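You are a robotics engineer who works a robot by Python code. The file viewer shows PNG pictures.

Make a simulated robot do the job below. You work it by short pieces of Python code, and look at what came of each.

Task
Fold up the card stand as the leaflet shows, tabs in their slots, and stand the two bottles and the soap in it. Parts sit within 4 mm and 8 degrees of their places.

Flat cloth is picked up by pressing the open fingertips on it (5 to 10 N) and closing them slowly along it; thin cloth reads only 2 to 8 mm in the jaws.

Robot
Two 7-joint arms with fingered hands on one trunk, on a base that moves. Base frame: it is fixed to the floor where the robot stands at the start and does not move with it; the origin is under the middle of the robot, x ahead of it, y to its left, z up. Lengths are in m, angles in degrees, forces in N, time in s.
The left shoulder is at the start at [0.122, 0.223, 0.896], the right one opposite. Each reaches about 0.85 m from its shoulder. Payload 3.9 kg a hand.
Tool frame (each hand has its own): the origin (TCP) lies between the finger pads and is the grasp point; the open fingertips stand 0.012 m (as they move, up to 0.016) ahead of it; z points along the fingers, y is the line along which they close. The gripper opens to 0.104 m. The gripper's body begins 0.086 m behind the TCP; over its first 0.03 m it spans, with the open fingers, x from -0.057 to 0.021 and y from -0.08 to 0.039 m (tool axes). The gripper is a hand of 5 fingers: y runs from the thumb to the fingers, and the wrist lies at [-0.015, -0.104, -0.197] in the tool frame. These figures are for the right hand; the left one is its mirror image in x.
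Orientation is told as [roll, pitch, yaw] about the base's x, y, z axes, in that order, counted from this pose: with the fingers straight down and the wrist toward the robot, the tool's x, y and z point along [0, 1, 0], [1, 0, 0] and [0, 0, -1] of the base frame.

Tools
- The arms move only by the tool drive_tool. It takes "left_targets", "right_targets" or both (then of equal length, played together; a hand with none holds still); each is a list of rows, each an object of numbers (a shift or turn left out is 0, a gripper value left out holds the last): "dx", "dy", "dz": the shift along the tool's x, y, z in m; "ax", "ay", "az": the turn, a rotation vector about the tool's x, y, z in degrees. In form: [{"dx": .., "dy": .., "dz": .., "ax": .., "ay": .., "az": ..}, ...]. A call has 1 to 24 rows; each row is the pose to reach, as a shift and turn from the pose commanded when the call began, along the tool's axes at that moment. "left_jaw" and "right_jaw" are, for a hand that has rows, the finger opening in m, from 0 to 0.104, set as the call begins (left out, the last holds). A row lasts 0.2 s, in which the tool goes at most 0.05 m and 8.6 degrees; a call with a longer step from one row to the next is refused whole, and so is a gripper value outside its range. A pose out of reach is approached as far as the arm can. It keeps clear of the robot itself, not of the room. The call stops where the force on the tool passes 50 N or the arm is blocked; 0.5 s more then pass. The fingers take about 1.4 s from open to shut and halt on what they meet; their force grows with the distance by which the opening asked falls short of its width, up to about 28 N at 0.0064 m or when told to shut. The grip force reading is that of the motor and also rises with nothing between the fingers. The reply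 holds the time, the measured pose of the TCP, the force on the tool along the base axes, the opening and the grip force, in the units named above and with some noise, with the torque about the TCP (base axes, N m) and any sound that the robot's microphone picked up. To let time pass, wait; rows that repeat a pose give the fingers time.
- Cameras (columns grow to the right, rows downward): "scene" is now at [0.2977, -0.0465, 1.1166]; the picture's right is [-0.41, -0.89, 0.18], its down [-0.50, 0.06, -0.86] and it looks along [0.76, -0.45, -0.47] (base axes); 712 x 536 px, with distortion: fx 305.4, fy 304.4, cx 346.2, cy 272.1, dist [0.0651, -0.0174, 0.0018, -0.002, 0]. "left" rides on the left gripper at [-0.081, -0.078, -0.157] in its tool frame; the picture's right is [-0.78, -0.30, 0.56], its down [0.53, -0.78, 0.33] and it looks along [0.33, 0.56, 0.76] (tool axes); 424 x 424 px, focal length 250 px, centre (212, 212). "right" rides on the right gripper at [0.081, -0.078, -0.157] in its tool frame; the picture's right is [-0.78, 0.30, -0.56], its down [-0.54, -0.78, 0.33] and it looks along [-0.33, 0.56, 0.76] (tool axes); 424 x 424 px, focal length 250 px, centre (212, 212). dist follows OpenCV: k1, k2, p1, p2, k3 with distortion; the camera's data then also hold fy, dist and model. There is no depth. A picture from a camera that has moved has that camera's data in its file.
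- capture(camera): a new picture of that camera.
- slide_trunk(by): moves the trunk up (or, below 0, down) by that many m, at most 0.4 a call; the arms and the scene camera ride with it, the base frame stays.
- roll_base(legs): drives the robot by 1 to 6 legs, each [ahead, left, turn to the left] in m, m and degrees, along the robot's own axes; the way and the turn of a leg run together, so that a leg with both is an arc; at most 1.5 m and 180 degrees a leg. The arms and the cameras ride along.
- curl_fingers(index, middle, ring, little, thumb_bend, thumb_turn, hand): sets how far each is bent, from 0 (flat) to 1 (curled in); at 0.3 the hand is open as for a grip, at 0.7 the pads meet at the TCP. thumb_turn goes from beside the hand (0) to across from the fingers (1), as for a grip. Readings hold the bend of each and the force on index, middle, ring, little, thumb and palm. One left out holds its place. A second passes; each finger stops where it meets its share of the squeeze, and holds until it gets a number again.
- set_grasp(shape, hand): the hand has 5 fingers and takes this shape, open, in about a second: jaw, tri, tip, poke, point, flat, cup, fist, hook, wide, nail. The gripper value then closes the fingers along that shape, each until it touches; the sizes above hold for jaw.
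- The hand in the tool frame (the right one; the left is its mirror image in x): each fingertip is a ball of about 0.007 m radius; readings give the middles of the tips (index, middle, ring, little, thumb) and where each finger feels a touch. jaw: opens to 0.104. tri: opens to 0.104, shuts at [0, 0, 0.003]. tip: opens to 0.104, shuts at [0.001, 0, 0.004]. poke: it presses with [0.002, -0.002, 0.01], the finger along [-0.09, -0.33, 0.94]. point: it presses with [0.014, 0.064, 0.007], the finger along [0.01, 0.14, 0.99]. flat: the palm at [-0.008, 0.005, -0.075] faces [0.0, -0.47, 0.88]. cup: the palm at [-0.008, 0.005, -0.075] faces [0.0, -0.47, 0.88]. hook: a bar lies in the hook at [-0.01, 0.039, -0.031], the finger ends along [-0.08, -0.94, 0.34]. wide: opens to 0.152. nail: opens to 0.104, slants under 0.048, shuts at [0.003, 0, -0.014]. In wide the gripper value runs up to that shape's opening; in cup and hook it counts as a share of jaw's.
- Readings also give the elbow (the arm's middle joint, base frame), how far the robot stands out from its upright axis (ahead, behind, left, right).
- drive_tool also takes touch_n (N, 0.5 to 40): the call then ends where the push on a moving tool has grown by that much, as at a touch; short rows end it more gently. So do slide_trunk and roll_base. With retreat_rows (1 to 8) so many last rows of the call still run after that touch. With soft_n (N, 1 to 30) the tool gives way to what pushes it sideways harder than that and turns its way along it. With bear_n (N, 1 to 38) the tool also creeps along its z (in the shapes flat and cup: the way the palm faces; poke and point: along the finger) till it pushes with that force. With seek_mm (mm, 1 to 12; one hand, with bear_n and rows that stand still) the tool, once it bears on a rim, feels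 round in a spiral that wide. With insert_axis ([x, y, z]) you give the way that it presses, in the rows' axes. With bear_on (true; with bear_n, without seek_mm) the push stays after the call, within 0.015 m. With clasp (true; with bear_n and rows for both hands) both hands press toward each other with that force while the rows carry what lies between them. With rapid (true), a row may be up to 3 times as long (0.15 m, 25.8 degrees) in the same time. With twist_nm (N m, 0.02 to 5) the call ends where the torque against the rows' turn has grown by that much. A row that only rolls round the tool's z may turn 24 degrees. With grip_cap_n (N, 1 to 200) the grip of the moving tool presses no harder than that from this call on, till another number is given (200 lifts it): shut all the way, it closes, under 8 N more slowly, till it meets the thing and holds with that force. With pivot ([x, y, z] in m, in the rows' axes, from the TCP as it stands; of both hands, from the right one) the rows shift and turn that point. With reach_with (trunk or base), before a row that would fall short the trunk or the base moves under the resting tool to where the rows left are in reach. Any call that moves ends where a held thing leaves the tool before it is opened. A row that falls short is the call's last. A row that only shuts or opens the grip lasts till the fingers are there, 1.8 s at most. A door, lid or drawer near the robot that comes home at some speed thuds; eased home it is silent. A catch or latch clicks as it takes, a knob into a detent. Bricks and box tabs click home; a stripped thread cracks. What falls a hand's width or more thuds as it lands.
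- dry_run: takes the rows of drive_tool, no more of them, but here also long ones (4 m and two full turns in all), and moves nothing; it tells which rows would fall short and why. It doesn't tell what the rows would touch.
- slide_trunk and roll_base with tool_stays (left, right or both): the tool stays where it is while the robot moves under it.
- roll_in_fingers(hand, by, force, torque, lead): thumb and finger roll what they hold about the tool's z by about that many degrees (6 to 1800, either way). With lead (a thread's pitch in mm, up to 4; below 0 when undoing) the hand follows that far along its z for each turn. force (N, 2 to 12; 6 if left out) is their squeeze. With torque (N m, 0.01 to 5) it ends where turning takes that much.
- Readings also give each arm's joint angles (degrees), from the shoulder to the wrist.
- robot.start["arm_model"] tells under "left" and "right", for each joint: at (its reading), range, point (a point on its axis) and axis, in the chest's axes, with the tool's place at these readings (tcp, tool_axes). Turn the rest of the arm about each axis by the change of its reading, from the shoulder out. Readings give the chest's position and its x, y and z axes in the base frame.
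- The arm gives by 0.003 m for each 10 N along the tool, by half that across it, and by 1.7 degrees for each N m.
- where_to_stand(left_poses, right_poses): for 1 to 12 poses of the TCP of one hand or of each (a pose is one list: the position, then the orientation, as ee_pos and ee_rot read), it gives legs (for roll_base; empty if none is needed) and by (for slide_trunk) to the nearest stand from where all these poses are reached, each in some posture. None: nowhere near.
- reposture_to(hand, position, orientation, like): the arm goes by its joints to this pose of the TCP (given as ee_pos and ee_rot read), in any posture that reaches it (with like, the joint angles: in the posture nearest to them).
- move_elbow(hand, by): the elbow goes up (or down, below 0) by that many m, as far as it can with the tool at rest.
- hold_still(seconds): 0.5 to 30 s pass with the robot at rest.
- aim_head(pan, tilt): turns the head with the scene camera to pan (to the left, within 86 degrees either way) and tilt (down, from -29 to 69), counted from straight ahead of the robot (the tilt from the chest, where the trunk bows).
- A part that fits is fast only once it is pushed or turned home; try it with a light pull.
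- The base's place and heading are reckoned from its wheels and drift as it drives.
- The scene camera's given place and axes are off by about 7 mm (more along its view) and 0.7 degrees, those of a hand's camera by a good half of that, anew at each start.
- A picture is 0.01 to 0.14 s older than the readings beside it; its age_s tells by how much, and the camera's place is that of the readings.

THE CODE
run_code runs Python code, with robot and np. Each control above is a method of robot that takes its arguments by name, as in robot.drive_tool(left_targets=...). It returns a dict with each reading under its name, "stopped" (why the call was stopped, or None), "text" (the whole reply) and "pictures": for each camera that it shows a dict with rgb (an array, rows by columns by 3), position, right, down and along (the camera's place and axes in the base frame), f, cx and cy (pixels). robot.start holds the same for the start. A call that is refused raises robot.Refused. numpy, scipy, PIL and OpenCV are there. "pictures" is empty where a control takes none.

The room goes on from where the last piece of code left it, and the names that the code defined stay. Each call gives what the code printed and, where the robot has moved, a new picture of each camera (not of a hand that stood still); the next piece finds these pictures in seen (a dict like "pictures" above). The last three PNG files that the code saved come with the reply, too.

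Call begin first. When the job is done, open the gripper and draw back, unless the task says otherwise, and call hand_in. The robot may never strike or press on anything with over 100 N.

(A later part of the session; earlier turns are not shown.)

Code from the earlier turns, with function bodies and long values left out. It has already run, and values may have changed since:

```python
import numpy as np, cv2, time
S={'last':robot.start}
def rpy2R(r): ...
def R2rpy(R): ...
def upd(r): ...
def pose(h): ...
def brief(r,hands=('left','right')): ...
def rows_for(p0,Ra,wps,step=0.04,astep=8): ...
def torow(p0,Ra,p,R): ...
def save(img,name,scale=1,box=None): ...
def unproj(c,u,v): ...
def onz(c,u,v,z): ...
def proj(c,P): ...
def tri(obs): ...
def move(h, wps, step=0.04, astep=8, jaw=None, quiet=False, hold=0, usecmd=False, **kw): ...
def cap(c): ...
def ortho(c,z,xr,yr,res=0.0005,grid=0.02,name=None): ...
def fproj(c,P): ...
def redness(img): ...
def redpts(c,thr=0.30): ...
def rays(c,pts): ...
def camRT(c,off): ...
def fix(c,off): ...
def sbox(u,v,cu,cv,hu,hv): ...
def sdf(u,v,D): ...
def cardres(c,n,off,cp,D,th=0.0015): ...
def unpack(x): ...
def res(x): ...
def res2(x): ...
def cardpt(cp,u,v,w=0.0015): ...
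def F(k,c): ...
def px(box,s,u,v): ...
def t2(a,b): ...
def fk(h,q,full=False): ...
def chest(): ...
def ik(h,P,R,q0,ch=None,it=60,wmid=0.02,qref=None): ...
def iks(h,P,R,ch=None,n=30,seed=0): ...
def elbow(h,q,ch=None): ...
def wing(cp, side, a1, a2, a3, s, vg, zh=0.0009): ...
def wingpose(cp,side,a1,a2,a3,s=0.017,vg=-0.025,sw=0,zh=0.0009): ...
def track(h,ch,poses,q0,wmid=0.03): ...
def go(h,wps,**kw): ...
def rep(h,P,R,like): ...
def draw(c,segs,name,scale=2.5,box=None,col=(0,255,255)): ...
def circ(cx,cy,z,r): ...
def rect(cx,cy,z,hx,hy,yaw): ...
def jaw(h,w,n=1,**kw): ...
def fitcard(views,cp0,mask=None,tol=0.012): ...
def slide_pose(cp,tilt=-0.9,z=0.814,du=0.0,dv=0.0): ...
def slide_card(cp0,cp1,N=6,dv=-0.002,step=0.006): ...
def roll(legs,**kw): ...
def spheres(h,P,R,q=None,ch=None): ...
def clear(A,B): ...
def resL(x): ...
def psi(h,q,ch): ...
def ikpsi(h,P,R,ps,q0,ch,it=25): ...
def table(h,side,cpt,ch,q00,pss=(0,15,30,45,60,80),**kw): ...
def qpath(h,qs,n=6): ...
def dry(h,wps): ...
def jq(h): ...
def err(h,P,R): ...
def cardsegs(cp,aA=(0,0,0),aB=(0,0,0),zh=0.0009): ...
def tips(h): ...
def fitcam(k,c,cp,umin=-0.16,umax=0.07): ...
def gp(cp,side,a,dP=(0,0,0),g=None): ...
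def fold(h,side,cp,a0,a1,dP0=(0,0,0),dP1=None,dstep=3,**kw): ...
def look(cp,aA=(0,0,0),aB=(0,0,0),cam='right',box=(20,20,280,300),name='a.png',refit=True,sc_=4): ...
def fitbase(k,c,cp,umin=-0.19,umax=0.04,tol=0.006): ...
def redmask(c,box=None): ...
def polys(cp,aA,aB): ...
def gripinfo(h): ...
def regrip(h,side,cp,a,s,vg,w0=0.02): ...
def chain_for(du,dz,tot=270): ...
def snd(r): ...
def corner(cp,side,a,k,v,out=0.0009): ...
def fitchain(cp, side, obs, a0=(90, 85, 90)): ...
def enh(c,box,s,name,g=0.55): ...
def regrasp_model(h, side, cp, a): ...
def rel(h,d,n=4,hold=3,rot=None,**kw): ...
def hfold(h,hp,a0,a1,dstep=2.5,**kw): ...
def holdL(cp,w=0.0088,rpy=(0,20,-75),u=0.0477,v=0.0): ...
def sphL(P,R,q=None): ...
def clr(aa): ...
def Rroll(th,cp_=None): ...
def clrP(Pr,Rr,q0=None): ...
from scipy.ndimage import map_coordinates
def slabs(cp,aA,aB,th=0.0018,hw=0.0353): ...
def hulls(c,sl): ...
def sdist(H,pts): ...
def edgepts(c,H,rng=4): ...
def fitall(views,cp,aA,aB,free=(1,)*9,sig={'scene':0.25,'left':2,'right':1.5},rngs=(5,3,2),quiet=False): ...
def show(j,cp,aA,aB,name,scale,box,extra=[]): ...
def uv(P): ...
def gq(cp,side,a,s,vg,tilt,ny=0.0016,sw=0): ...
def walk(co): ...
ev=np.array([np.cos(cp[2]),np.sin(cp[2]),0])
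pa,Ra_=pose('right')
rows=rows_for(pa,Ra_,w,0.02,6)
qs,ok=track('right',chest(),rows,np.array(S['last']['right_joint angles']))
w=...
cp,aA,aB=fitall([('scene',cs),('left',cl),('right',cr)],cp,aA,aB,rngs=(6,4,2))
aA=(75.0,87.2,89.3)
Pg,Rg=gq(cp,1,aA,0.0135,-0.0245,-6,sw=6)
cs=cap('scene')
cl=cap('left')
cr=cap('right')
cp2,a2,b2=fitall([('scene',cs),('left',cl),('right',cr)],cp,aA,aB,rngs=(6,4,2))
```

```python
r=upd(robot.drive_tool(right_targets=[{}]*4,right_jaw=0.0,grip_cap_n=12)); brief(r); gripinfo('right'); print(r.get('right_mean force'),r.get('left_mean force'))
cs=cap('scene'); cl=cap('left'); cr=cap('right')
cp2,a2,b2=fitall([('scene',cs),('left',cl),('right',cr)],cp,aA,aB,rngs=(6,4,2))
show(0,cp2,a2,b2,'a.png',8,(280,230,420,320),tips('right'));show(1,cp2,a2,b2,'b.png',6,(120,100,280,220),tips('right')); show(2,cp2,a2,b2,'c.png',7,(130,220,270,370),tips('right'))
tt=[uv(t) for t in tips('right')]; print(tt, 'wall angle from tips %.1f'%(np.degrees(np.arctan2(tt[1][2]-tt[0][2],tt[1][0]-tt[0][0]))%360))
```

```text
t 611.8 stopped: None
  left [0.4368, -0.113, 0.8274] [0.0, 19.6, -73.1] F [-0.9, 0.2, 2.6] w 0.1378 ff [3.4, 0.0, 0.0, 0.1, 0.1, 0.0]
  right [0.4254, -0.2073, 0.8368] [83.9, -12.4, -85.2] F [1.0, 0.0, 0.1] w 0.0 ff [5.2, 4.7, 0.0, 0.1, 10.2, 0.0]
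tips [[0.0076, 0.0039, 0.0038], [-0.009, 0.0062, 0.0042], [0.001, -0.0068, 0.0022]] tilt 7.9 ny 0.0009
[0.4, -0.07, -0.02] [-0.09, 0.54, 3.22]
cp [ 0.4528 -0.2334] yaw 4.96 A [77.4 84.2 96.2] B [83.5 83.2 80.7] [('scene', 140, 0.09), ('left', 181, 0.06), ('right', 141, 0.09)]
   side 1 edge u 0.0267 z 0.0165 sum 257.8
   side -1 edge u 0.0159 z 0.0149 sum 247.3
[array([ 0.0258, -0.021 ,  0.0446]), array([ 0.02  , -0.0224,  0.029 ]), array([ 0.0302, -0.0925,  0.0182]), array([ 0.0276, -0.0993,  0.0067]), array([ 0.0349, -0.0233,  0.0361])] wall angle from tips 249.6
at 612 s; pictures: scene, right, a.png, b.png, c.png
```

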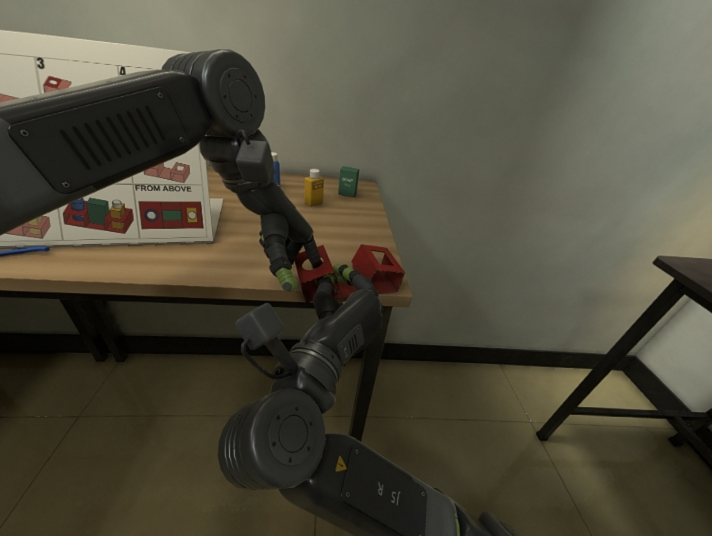

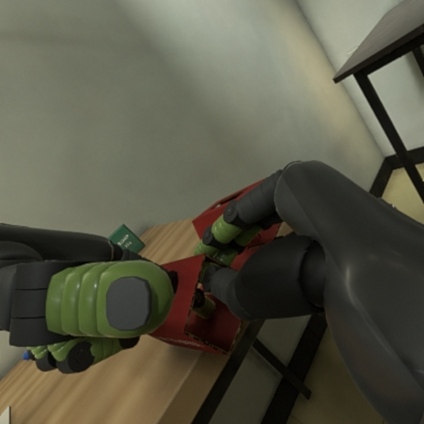

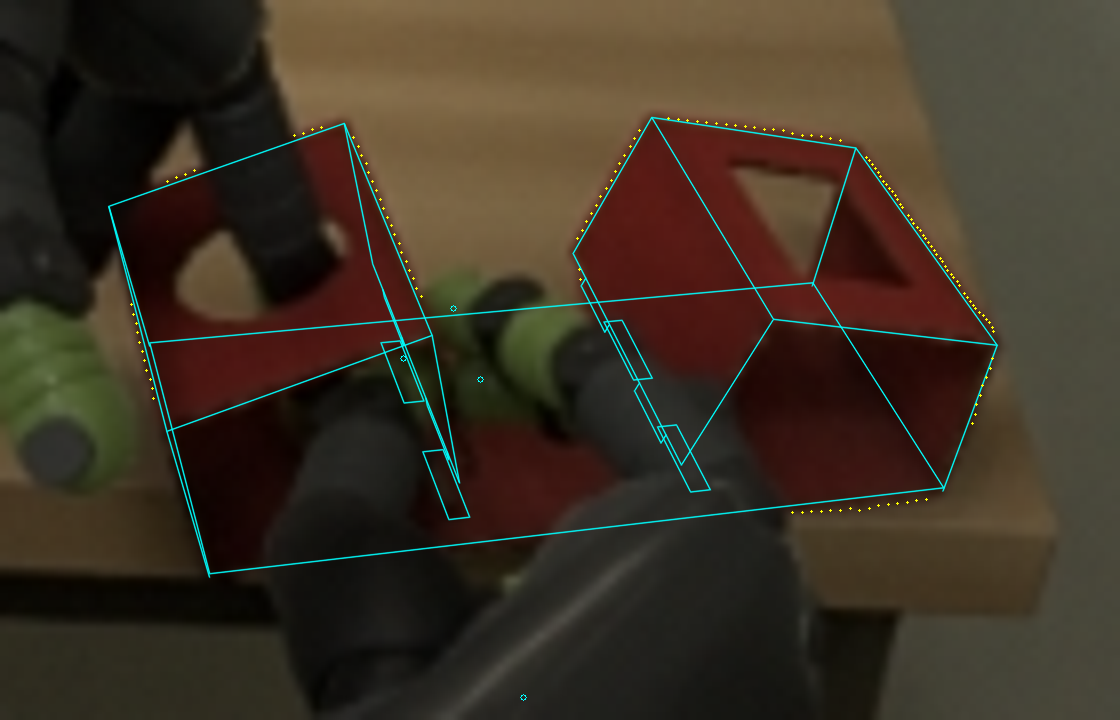

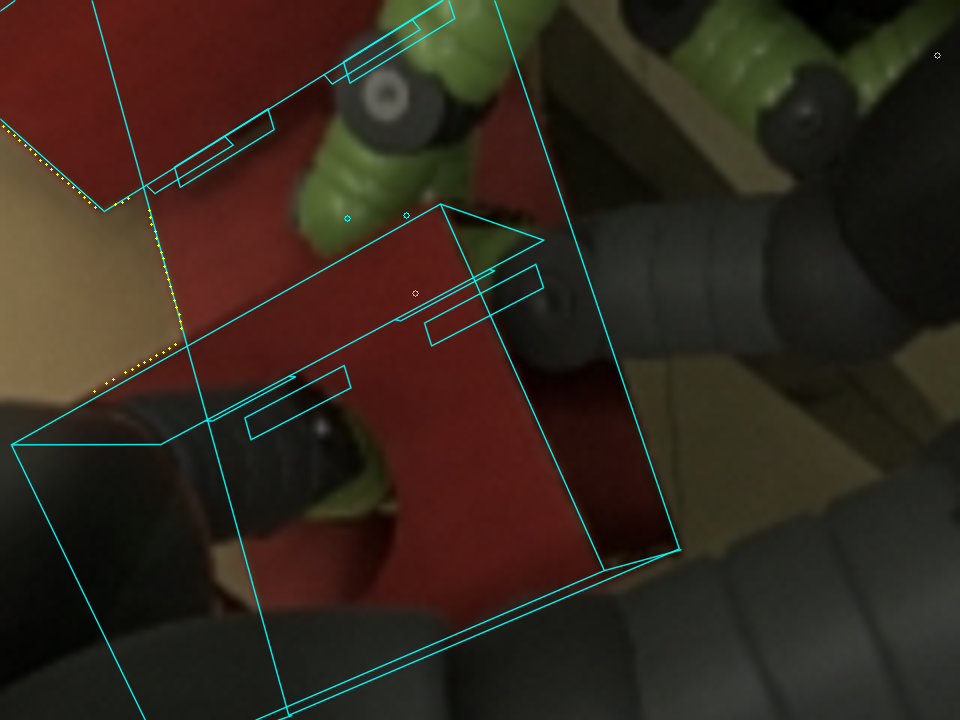

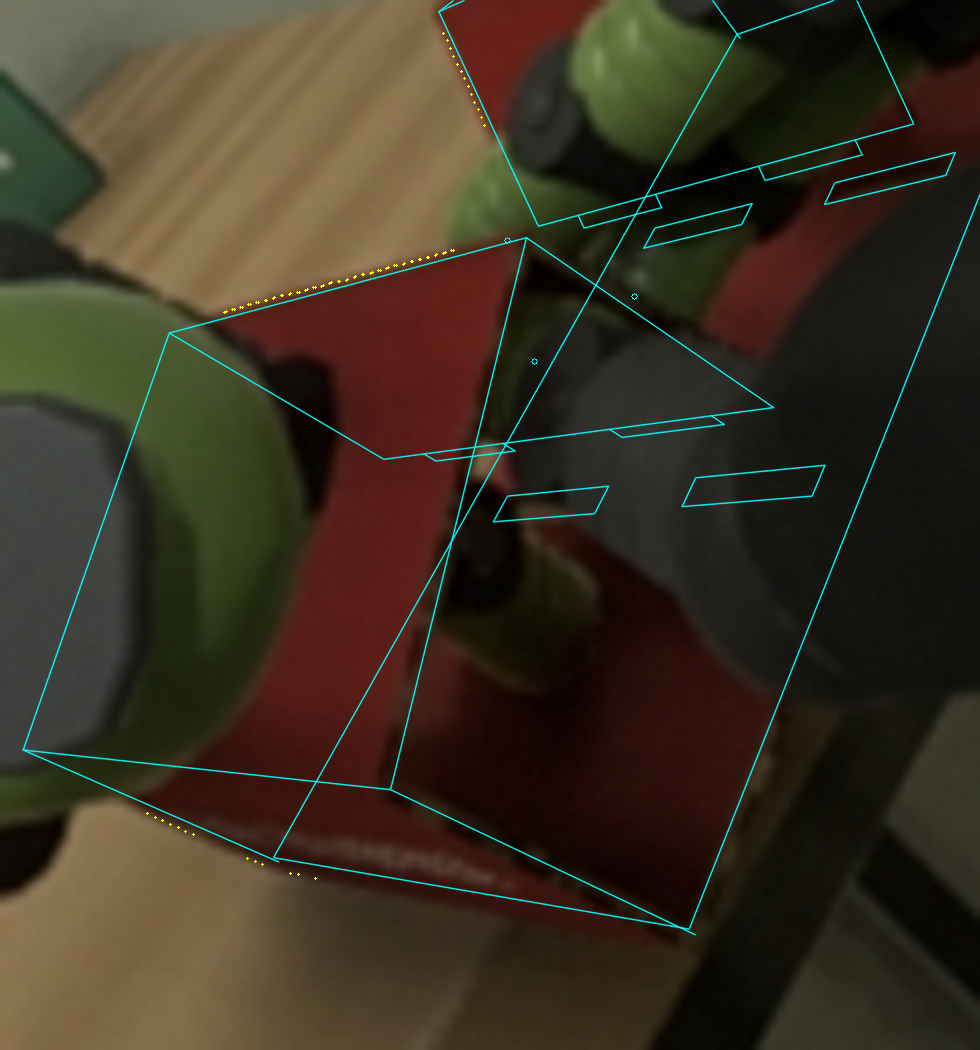

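```python
cp=cp2; aA=(77.4,84.2,88.0); aB=b2
hp=regrasp_model('right',1,cp,aA)
b=chain_for(0.0,0.0055); print(b)
r=hfold('right',hp,aA,b,touch_n=4); aA=b
cs=cap('scene'); cl=cap('left'); cr=cap('right')
cp2,a2,b2=fitall([('scene',cs),('left',cl),('right',cr)],cp,aA,aB,rngs=(5,3,2))
show(0,cp2,a2,b2,'a.png',8,(280,230,420,320),tips('right'));show(1,cp2,a2,b2,'b.png',8,(140,100,260,210)); show(2,cp2,a2,b2,'c.png',7,(130,220,270,370))
tt=[uv(t) for t in tips('right')]; print(tt, 'wall angle from tips %.1f'%(np.degrees(np.arctan2(tt[1][2]-tt[0][2],tt[1][0]-tt[0][0]))%360))
print(S['last']['left_touch'],S['last']['left_finger forces'],uv(tips('left')[0]))
```

```text
hand in wall frame (s,n,v) [ 0.0138  0.0006 -0.0239]
(np.float64(90.51961047146128), np.float64(82.85748548397096), np.float64(96.62290404456776))
(90.5, 82.9, 96.6) stop: None [-0.1  0.3  0.3] [-0.   0.1 -0.2] F [0.92, 0.31, -0.14] ff [5.2, 4.9, 0.0, 0.0, 10.3, 0.0] | hold [-0.4, 0.6, 2.7]
cp [ 0.4516 -0.233 ] yaw 4.80 A [ 91.1  81.9 122.3] B [83.3 83.6 80.8] [('scene', 163, 0.08), ('left', 216, 0.06), ('right', 255, 0.07)]
   side 1 edge u 0.0383 z 0.0106 sum 295.4
   side -1 edge u 0.0162 z 0.0146 sum 247.7
[array([ 0.02  , -0.0194,  0.0345]), array([ 0.02  , -0.0208,  0.0178]), array([ 0.0325, -0.0912,  0.0113]), array([ 0.0351, -0.0977, -0.0004]), array([ 0.0315, -0.0217,  0.0297])] wall angle from tips 270.0
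[[-0.0095, 0.0815, -0.003], None, None, None, None] [3.3, 0.1, 0.1, 0.0, 0.1, 0.0] [0.0454 0.0023 0.0086]
at 614 s; pictures: scene, right, a.png, b.png, c.png
```

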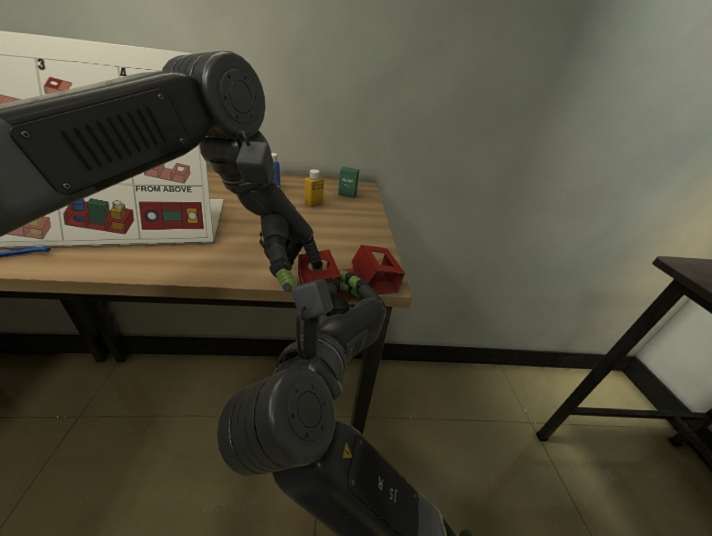

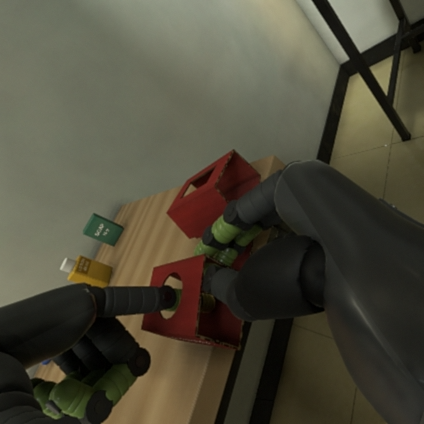

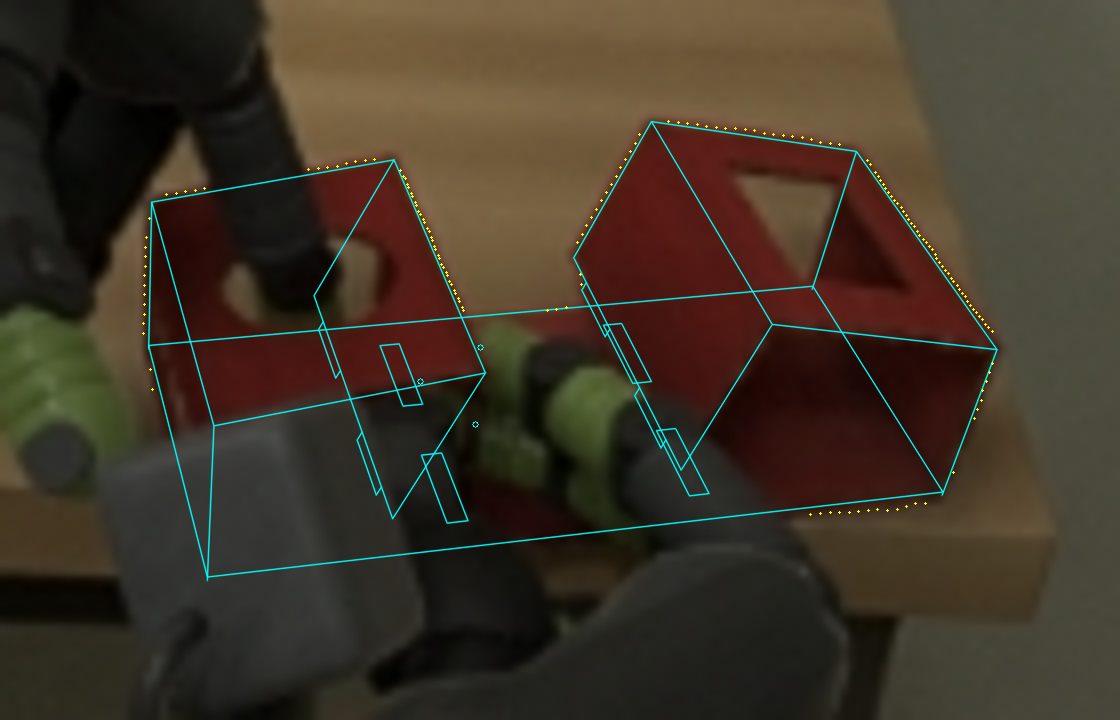

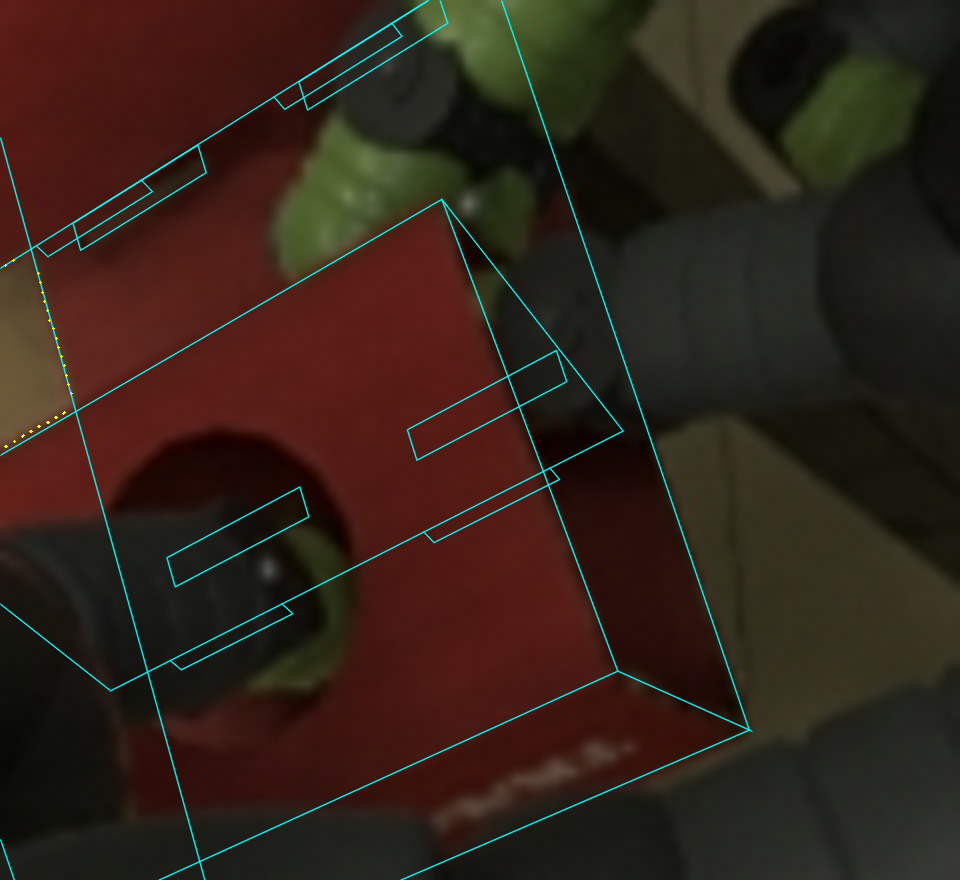

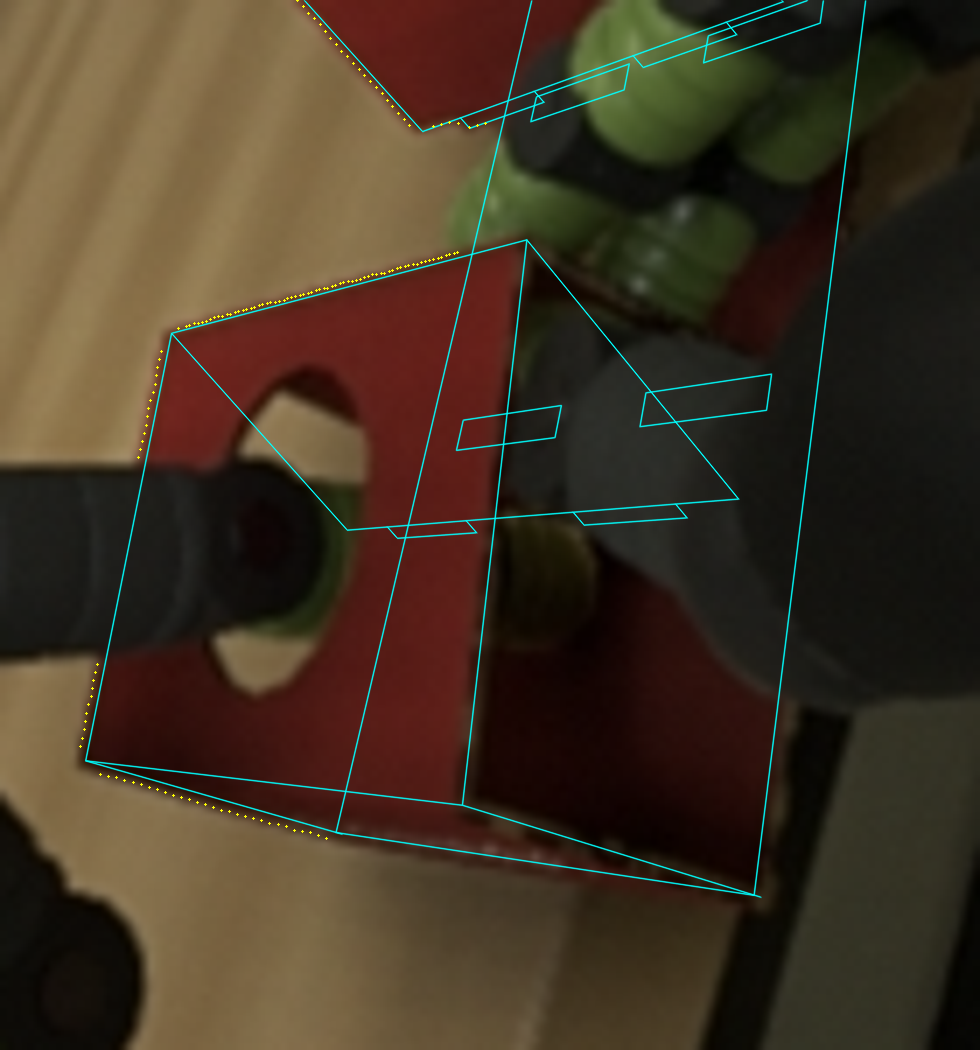

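```python
c=S['cams'][2]; box=(130,220,270,370)
# far edge of inner wall through the hole: sub-pixel points
im=c['rgb'].astype(float); pts=[]
for X in np.arange(290,356,7):
    x_,y_=px(box,7,X,390+(X-280)*0.45); ys=np.arange(-3,3.01,0.1)+y_
    g=map_coordinates(im[...,1],[ys,np.full_like(ys,x_)],order=1); m=(g[:8].mean()+g[-8:].mean())/2
    j=np.argmax(g>m); pts.append((x_,ys[j]))
pts=np.array(pts)
for tot in (266,268,270,272,274):
    sl=slabs(cp2,(a2[0],a2[1],tot-a2[0]-a2[1]),b2); print(tot,np.round(sdist(hulls(c,[sl[3]]),pts).mean(),2))
draw(c,cardsegs(cp2,(a2[0],a2[1],270-a2[0]-a2[1]),b2),'c.png',7,box)
draw(S['cams'][1],cardsegs(cp2,(a2[0],a2[1],270-a2[0]-a2[1]),b2),'b.png',8,(140,100,260,210))
enh(cl,(175,110,235,170),14,'a.png',g=0.45)
```

```text
266 2.97
268 2.07
270 1.16
272 0.26
274 -0.64
at 614 s; pictures: c.png, b.png, a.png
```

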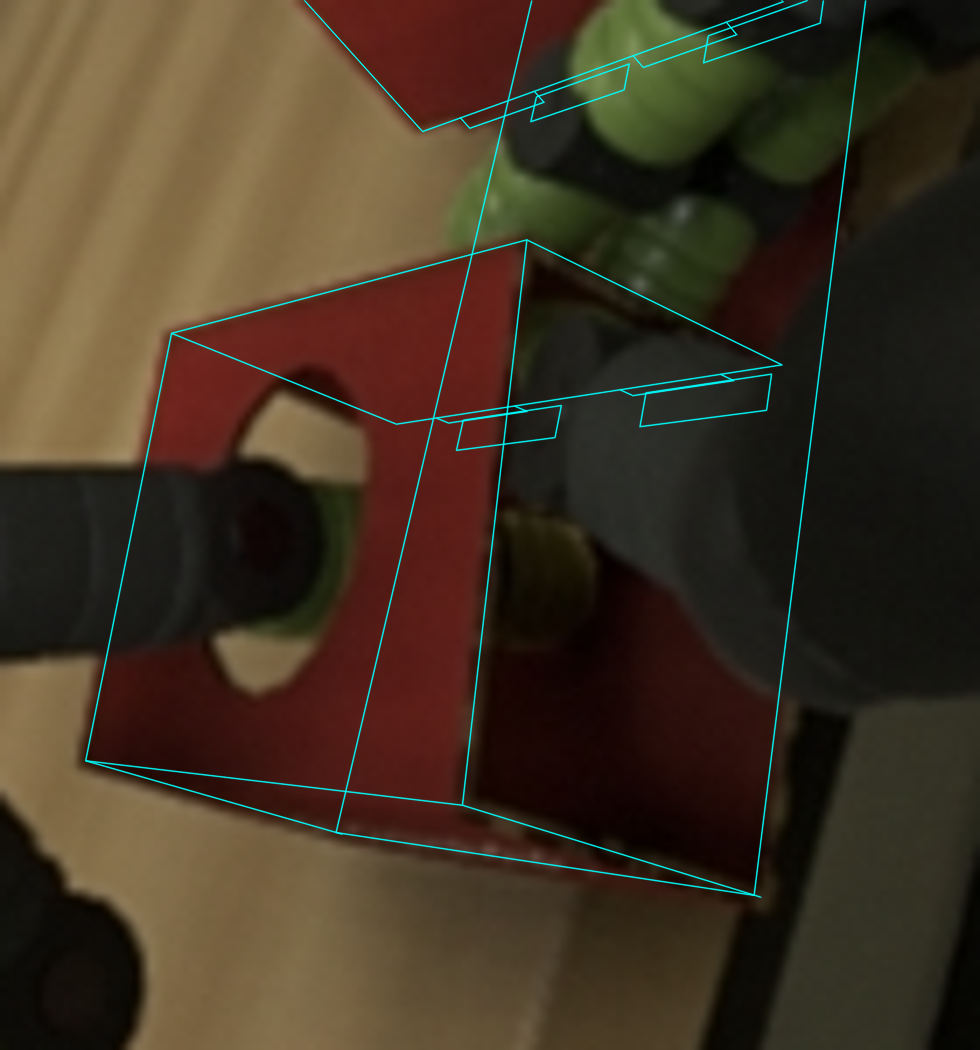

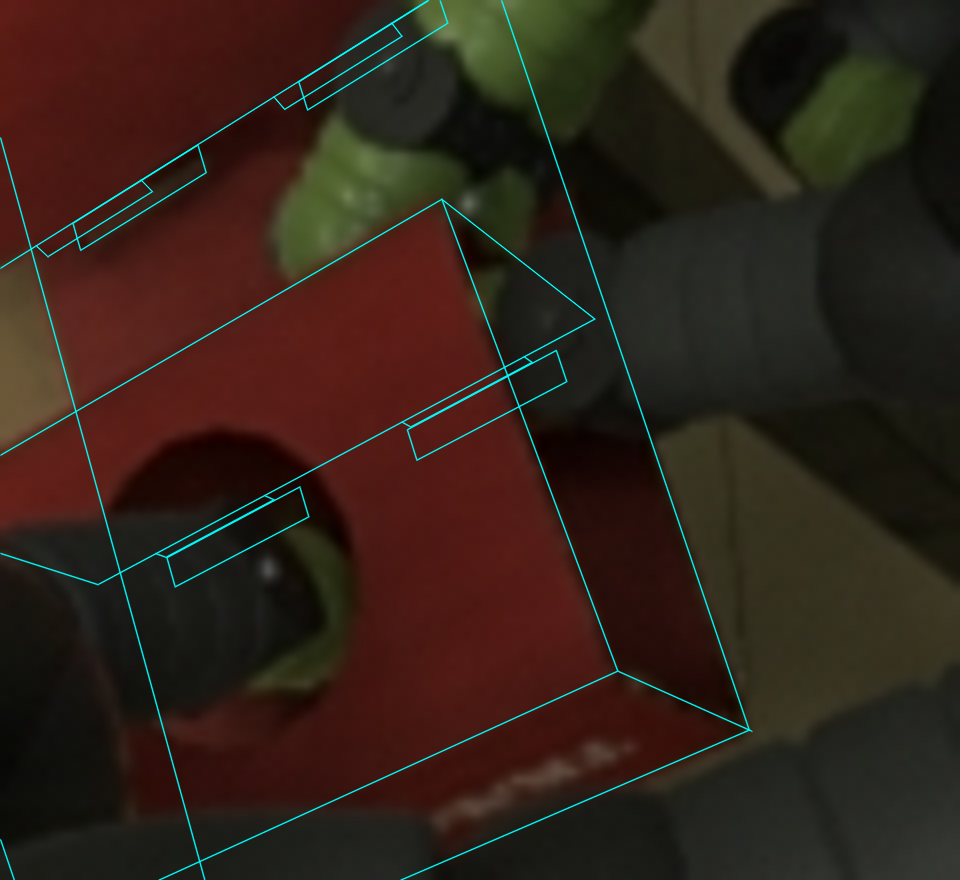

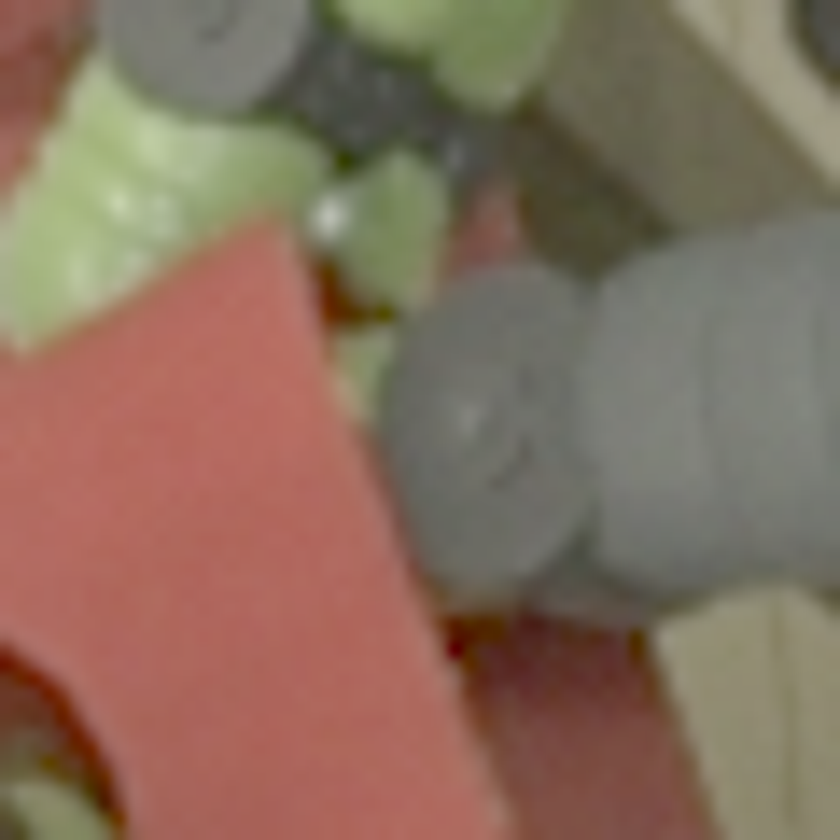

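```python
aA=(a2[0],a2[1],272.5-a2[0]-a2[1]); cpm=cp2.copy(); cpm[2]=np.radians(4.9)
hp=regrasp_model('right',1,cpm,aA)
b=chain_for(0.0,0.0040); r=hfold('right',hp,aA,b,touch_n=4,dstep=1.0); aA=b
w=[hp(chain_for(0.0,dz)) for dz in np.arange(0.0035,-0.0026,-0.0005)]
r=move('right',w,usecmd=True,hold=2,touch_n=3); snd(r)
print(err('right',*hp((90,90,90))),r.get('right_mean force'),r['left_wrist_force'],r['left_finger forces'][0])
cs=cap('scene'); cl=cap('left'); cr=cap('right')
cp2,a2,b2=fitall([('scene',cs),('left',cl),('right',cr)],cp,(90,90,90),aB,free=(1,1,1,1,1,0,1,1,1),rngs=(5,3,2))
a2=(a2[0],a2[1],270-a2[0]-a2[1])
show(0,cp2,a2,b2,'a.png',8,(280,230,420,320));show(1,cp2,a2,b2,'b.png',8,(140,100,260,210)); show(2,cp2,a2,b2,'c.png',7,(130,220,270,370))
```

```text
hand in wall frame (s,n,v) [ 0.014  -0.0002 -0.0228]
(90.3, 84.9, 94.8) stop: None [-1.  -1.   0.6] [ 0.  -0.  -0.1] F [0.98, 0.3, -0.01] ff [5.4, 4.8, 0.0, 0.1, 10.3, 0.0] | hold [-0.2, -0.8, 3.0]
t 618.5 stopped: stopped in row 11 (right hand): the force on the tool changed by as much as was asked; the commanded pose now lies on the row's line, as far along as the tool got
  right [0.4268, -0.2124, 0.8237] [84.1, 5.4, -85.2] F [0.8, 0.7, 2.2] w 0.0 ff [5.1, 4.4, 0.0, 0.0, 9.8, 0.0]
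   | heard click, click
(array([-0. , -1.1,  1.7]), array([ 0. , -0.1, -0.1])) None [-0.4, 0.0, 2.0] 1.4
cp [ 0.452  -0.2329] yaw 4.70 A [89.5 90.  90. ] B [83.1 83.8 80.7] [('scene', 166, 0.09), ('left', 217, 0.07), ('right', 254, 0.08)]
   side 1 edge u 0.0239 z 0.0019 sum 269.5
   side -1 edge u 0.0162 z 0.0147 sum 247.6
at 619 s; pictures: scene, right, a.png, b.png, c.png
```

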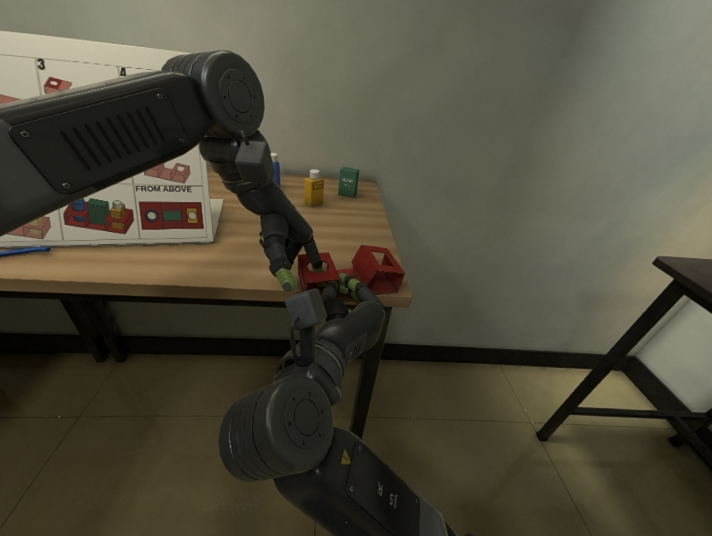

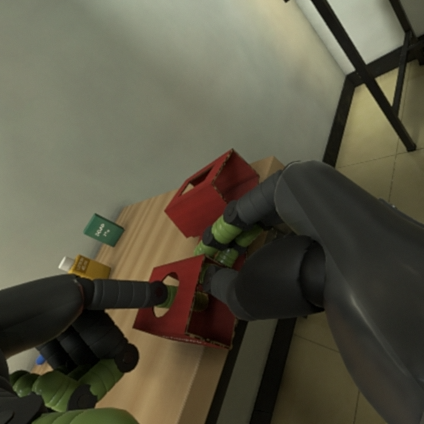

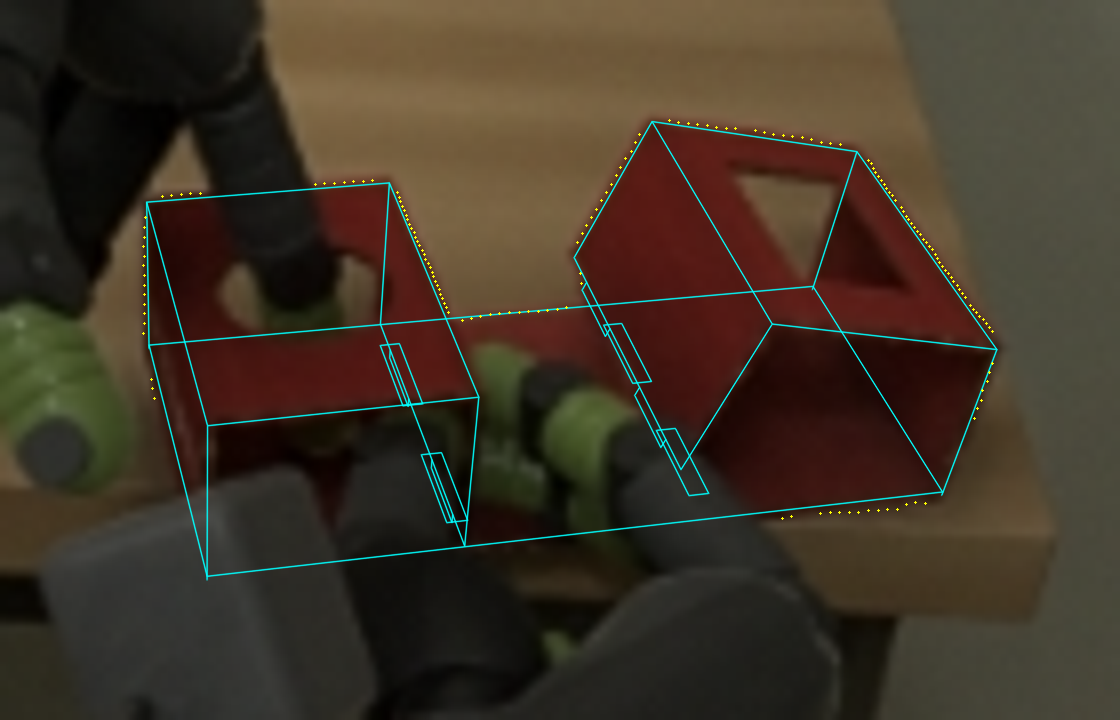

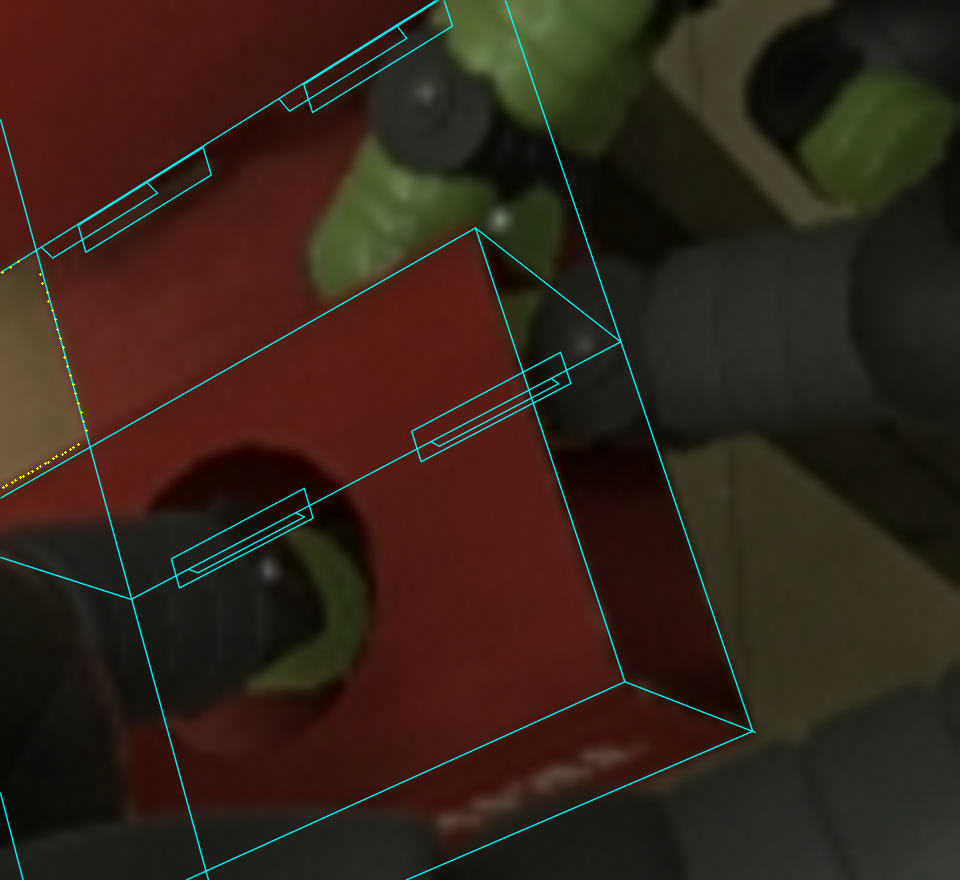

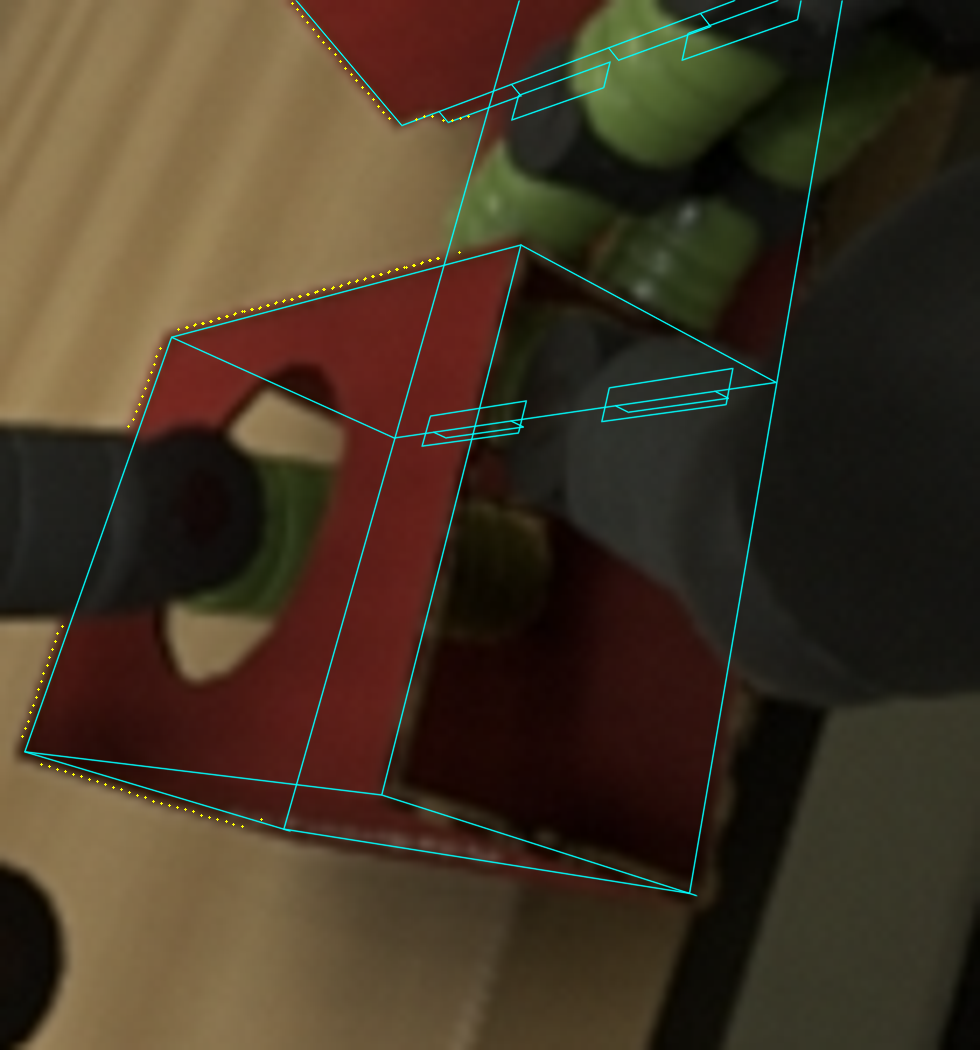

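```python
r=rel('right',[0,0,-0.0006],n=2,hold=3); snd(r)
r=upd(robot.drive_tool(right_targets=[{}]*4,right_jaw=0.009)); brief(r); snd(r)
P,R=pose('right')
r=move('right',[(P-0.02*ev+[0,0,-0.0005],R),(P-0.045*ev,R)],step=0.003,hold=2,touch_n=2); snd(r)
cs=cap('scene'); cl=cap('left'); cr=cap('right')
cp2,a2,b2=fitall([('scene',cs),('left',cl),('right',cr)],cp,(90,90,90),aB,free=(1,1,1,1,1,0,1,1,1),rngs=(5,3,2))
a2=(a2[0],a2[1],270-a2[0]-a2[1])
show(0,cp2,a2,b2,'a.png',8,(280,230,420,320));show(1,cp2,a2,b2,'b.png',8,(140,100,260,210)); show(2,cp2,a2,b2,'c.png',7,(90,220,250,370))
print(S['last']['left_finger forces'],uv(tips('left')[0]))
```

```text
t 619.6 stopped: None
  right [0.4266, -0.2128, 0.8236] [84.2, 5.5, -85.4] F [0.9, 0.3, 3.3] w 0.0 ff [4.9, 4.4, 0.0, 0.1, 9.8, 0.0]
   mean [0.54, 0.64, 3.0]
t 621.6 stopped: None
  left [0.437, -0.1131, 0.8277] [-0.1, 19.5, -73.1] F [-1.3, 0.0, 1.8] w 0.1377 ff [1.2, 0.0, 0.0, 0.0, 0.1, 0.0]
  right [0.4266, -0.2117, 0.8224] [84.1, 5.3, -85.2] F [0.4, 0.1, -0.1] w 0.0108 ff [0.0, 0.0, 0.0, 0.0, 0.0, 0.0]
t 625.3 stopped: None
  right [0.3797, -0.2163, 0.8222] [84.0, 5.3, -85.2] F [-0.5, 0.7, 0.9] w 0.0108 ff [0.0, 0.0, 0.0, 0.0, 0.0, 0.0]
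cp [ 0.4521 -0.2331] yaw 4.82 A [89.5 89.6 90. ] B [82.8 84.  80.5] [('scene', 171, 0.08), ('left', 243, 0.07), ('right', 239, 0.09)]
   side 1 edge u 0.0237 z 0.0022 sum 269.1
   side -1 edge u 0.0162 z 0.0148 sum 247.2
[1.4, 0.1, 0.0, 0.1, 0.1, 0.1] [0.0452 0.0028 0.0091]
at 625 s; pictures: scene, right, a.png, b.png, c.png
```

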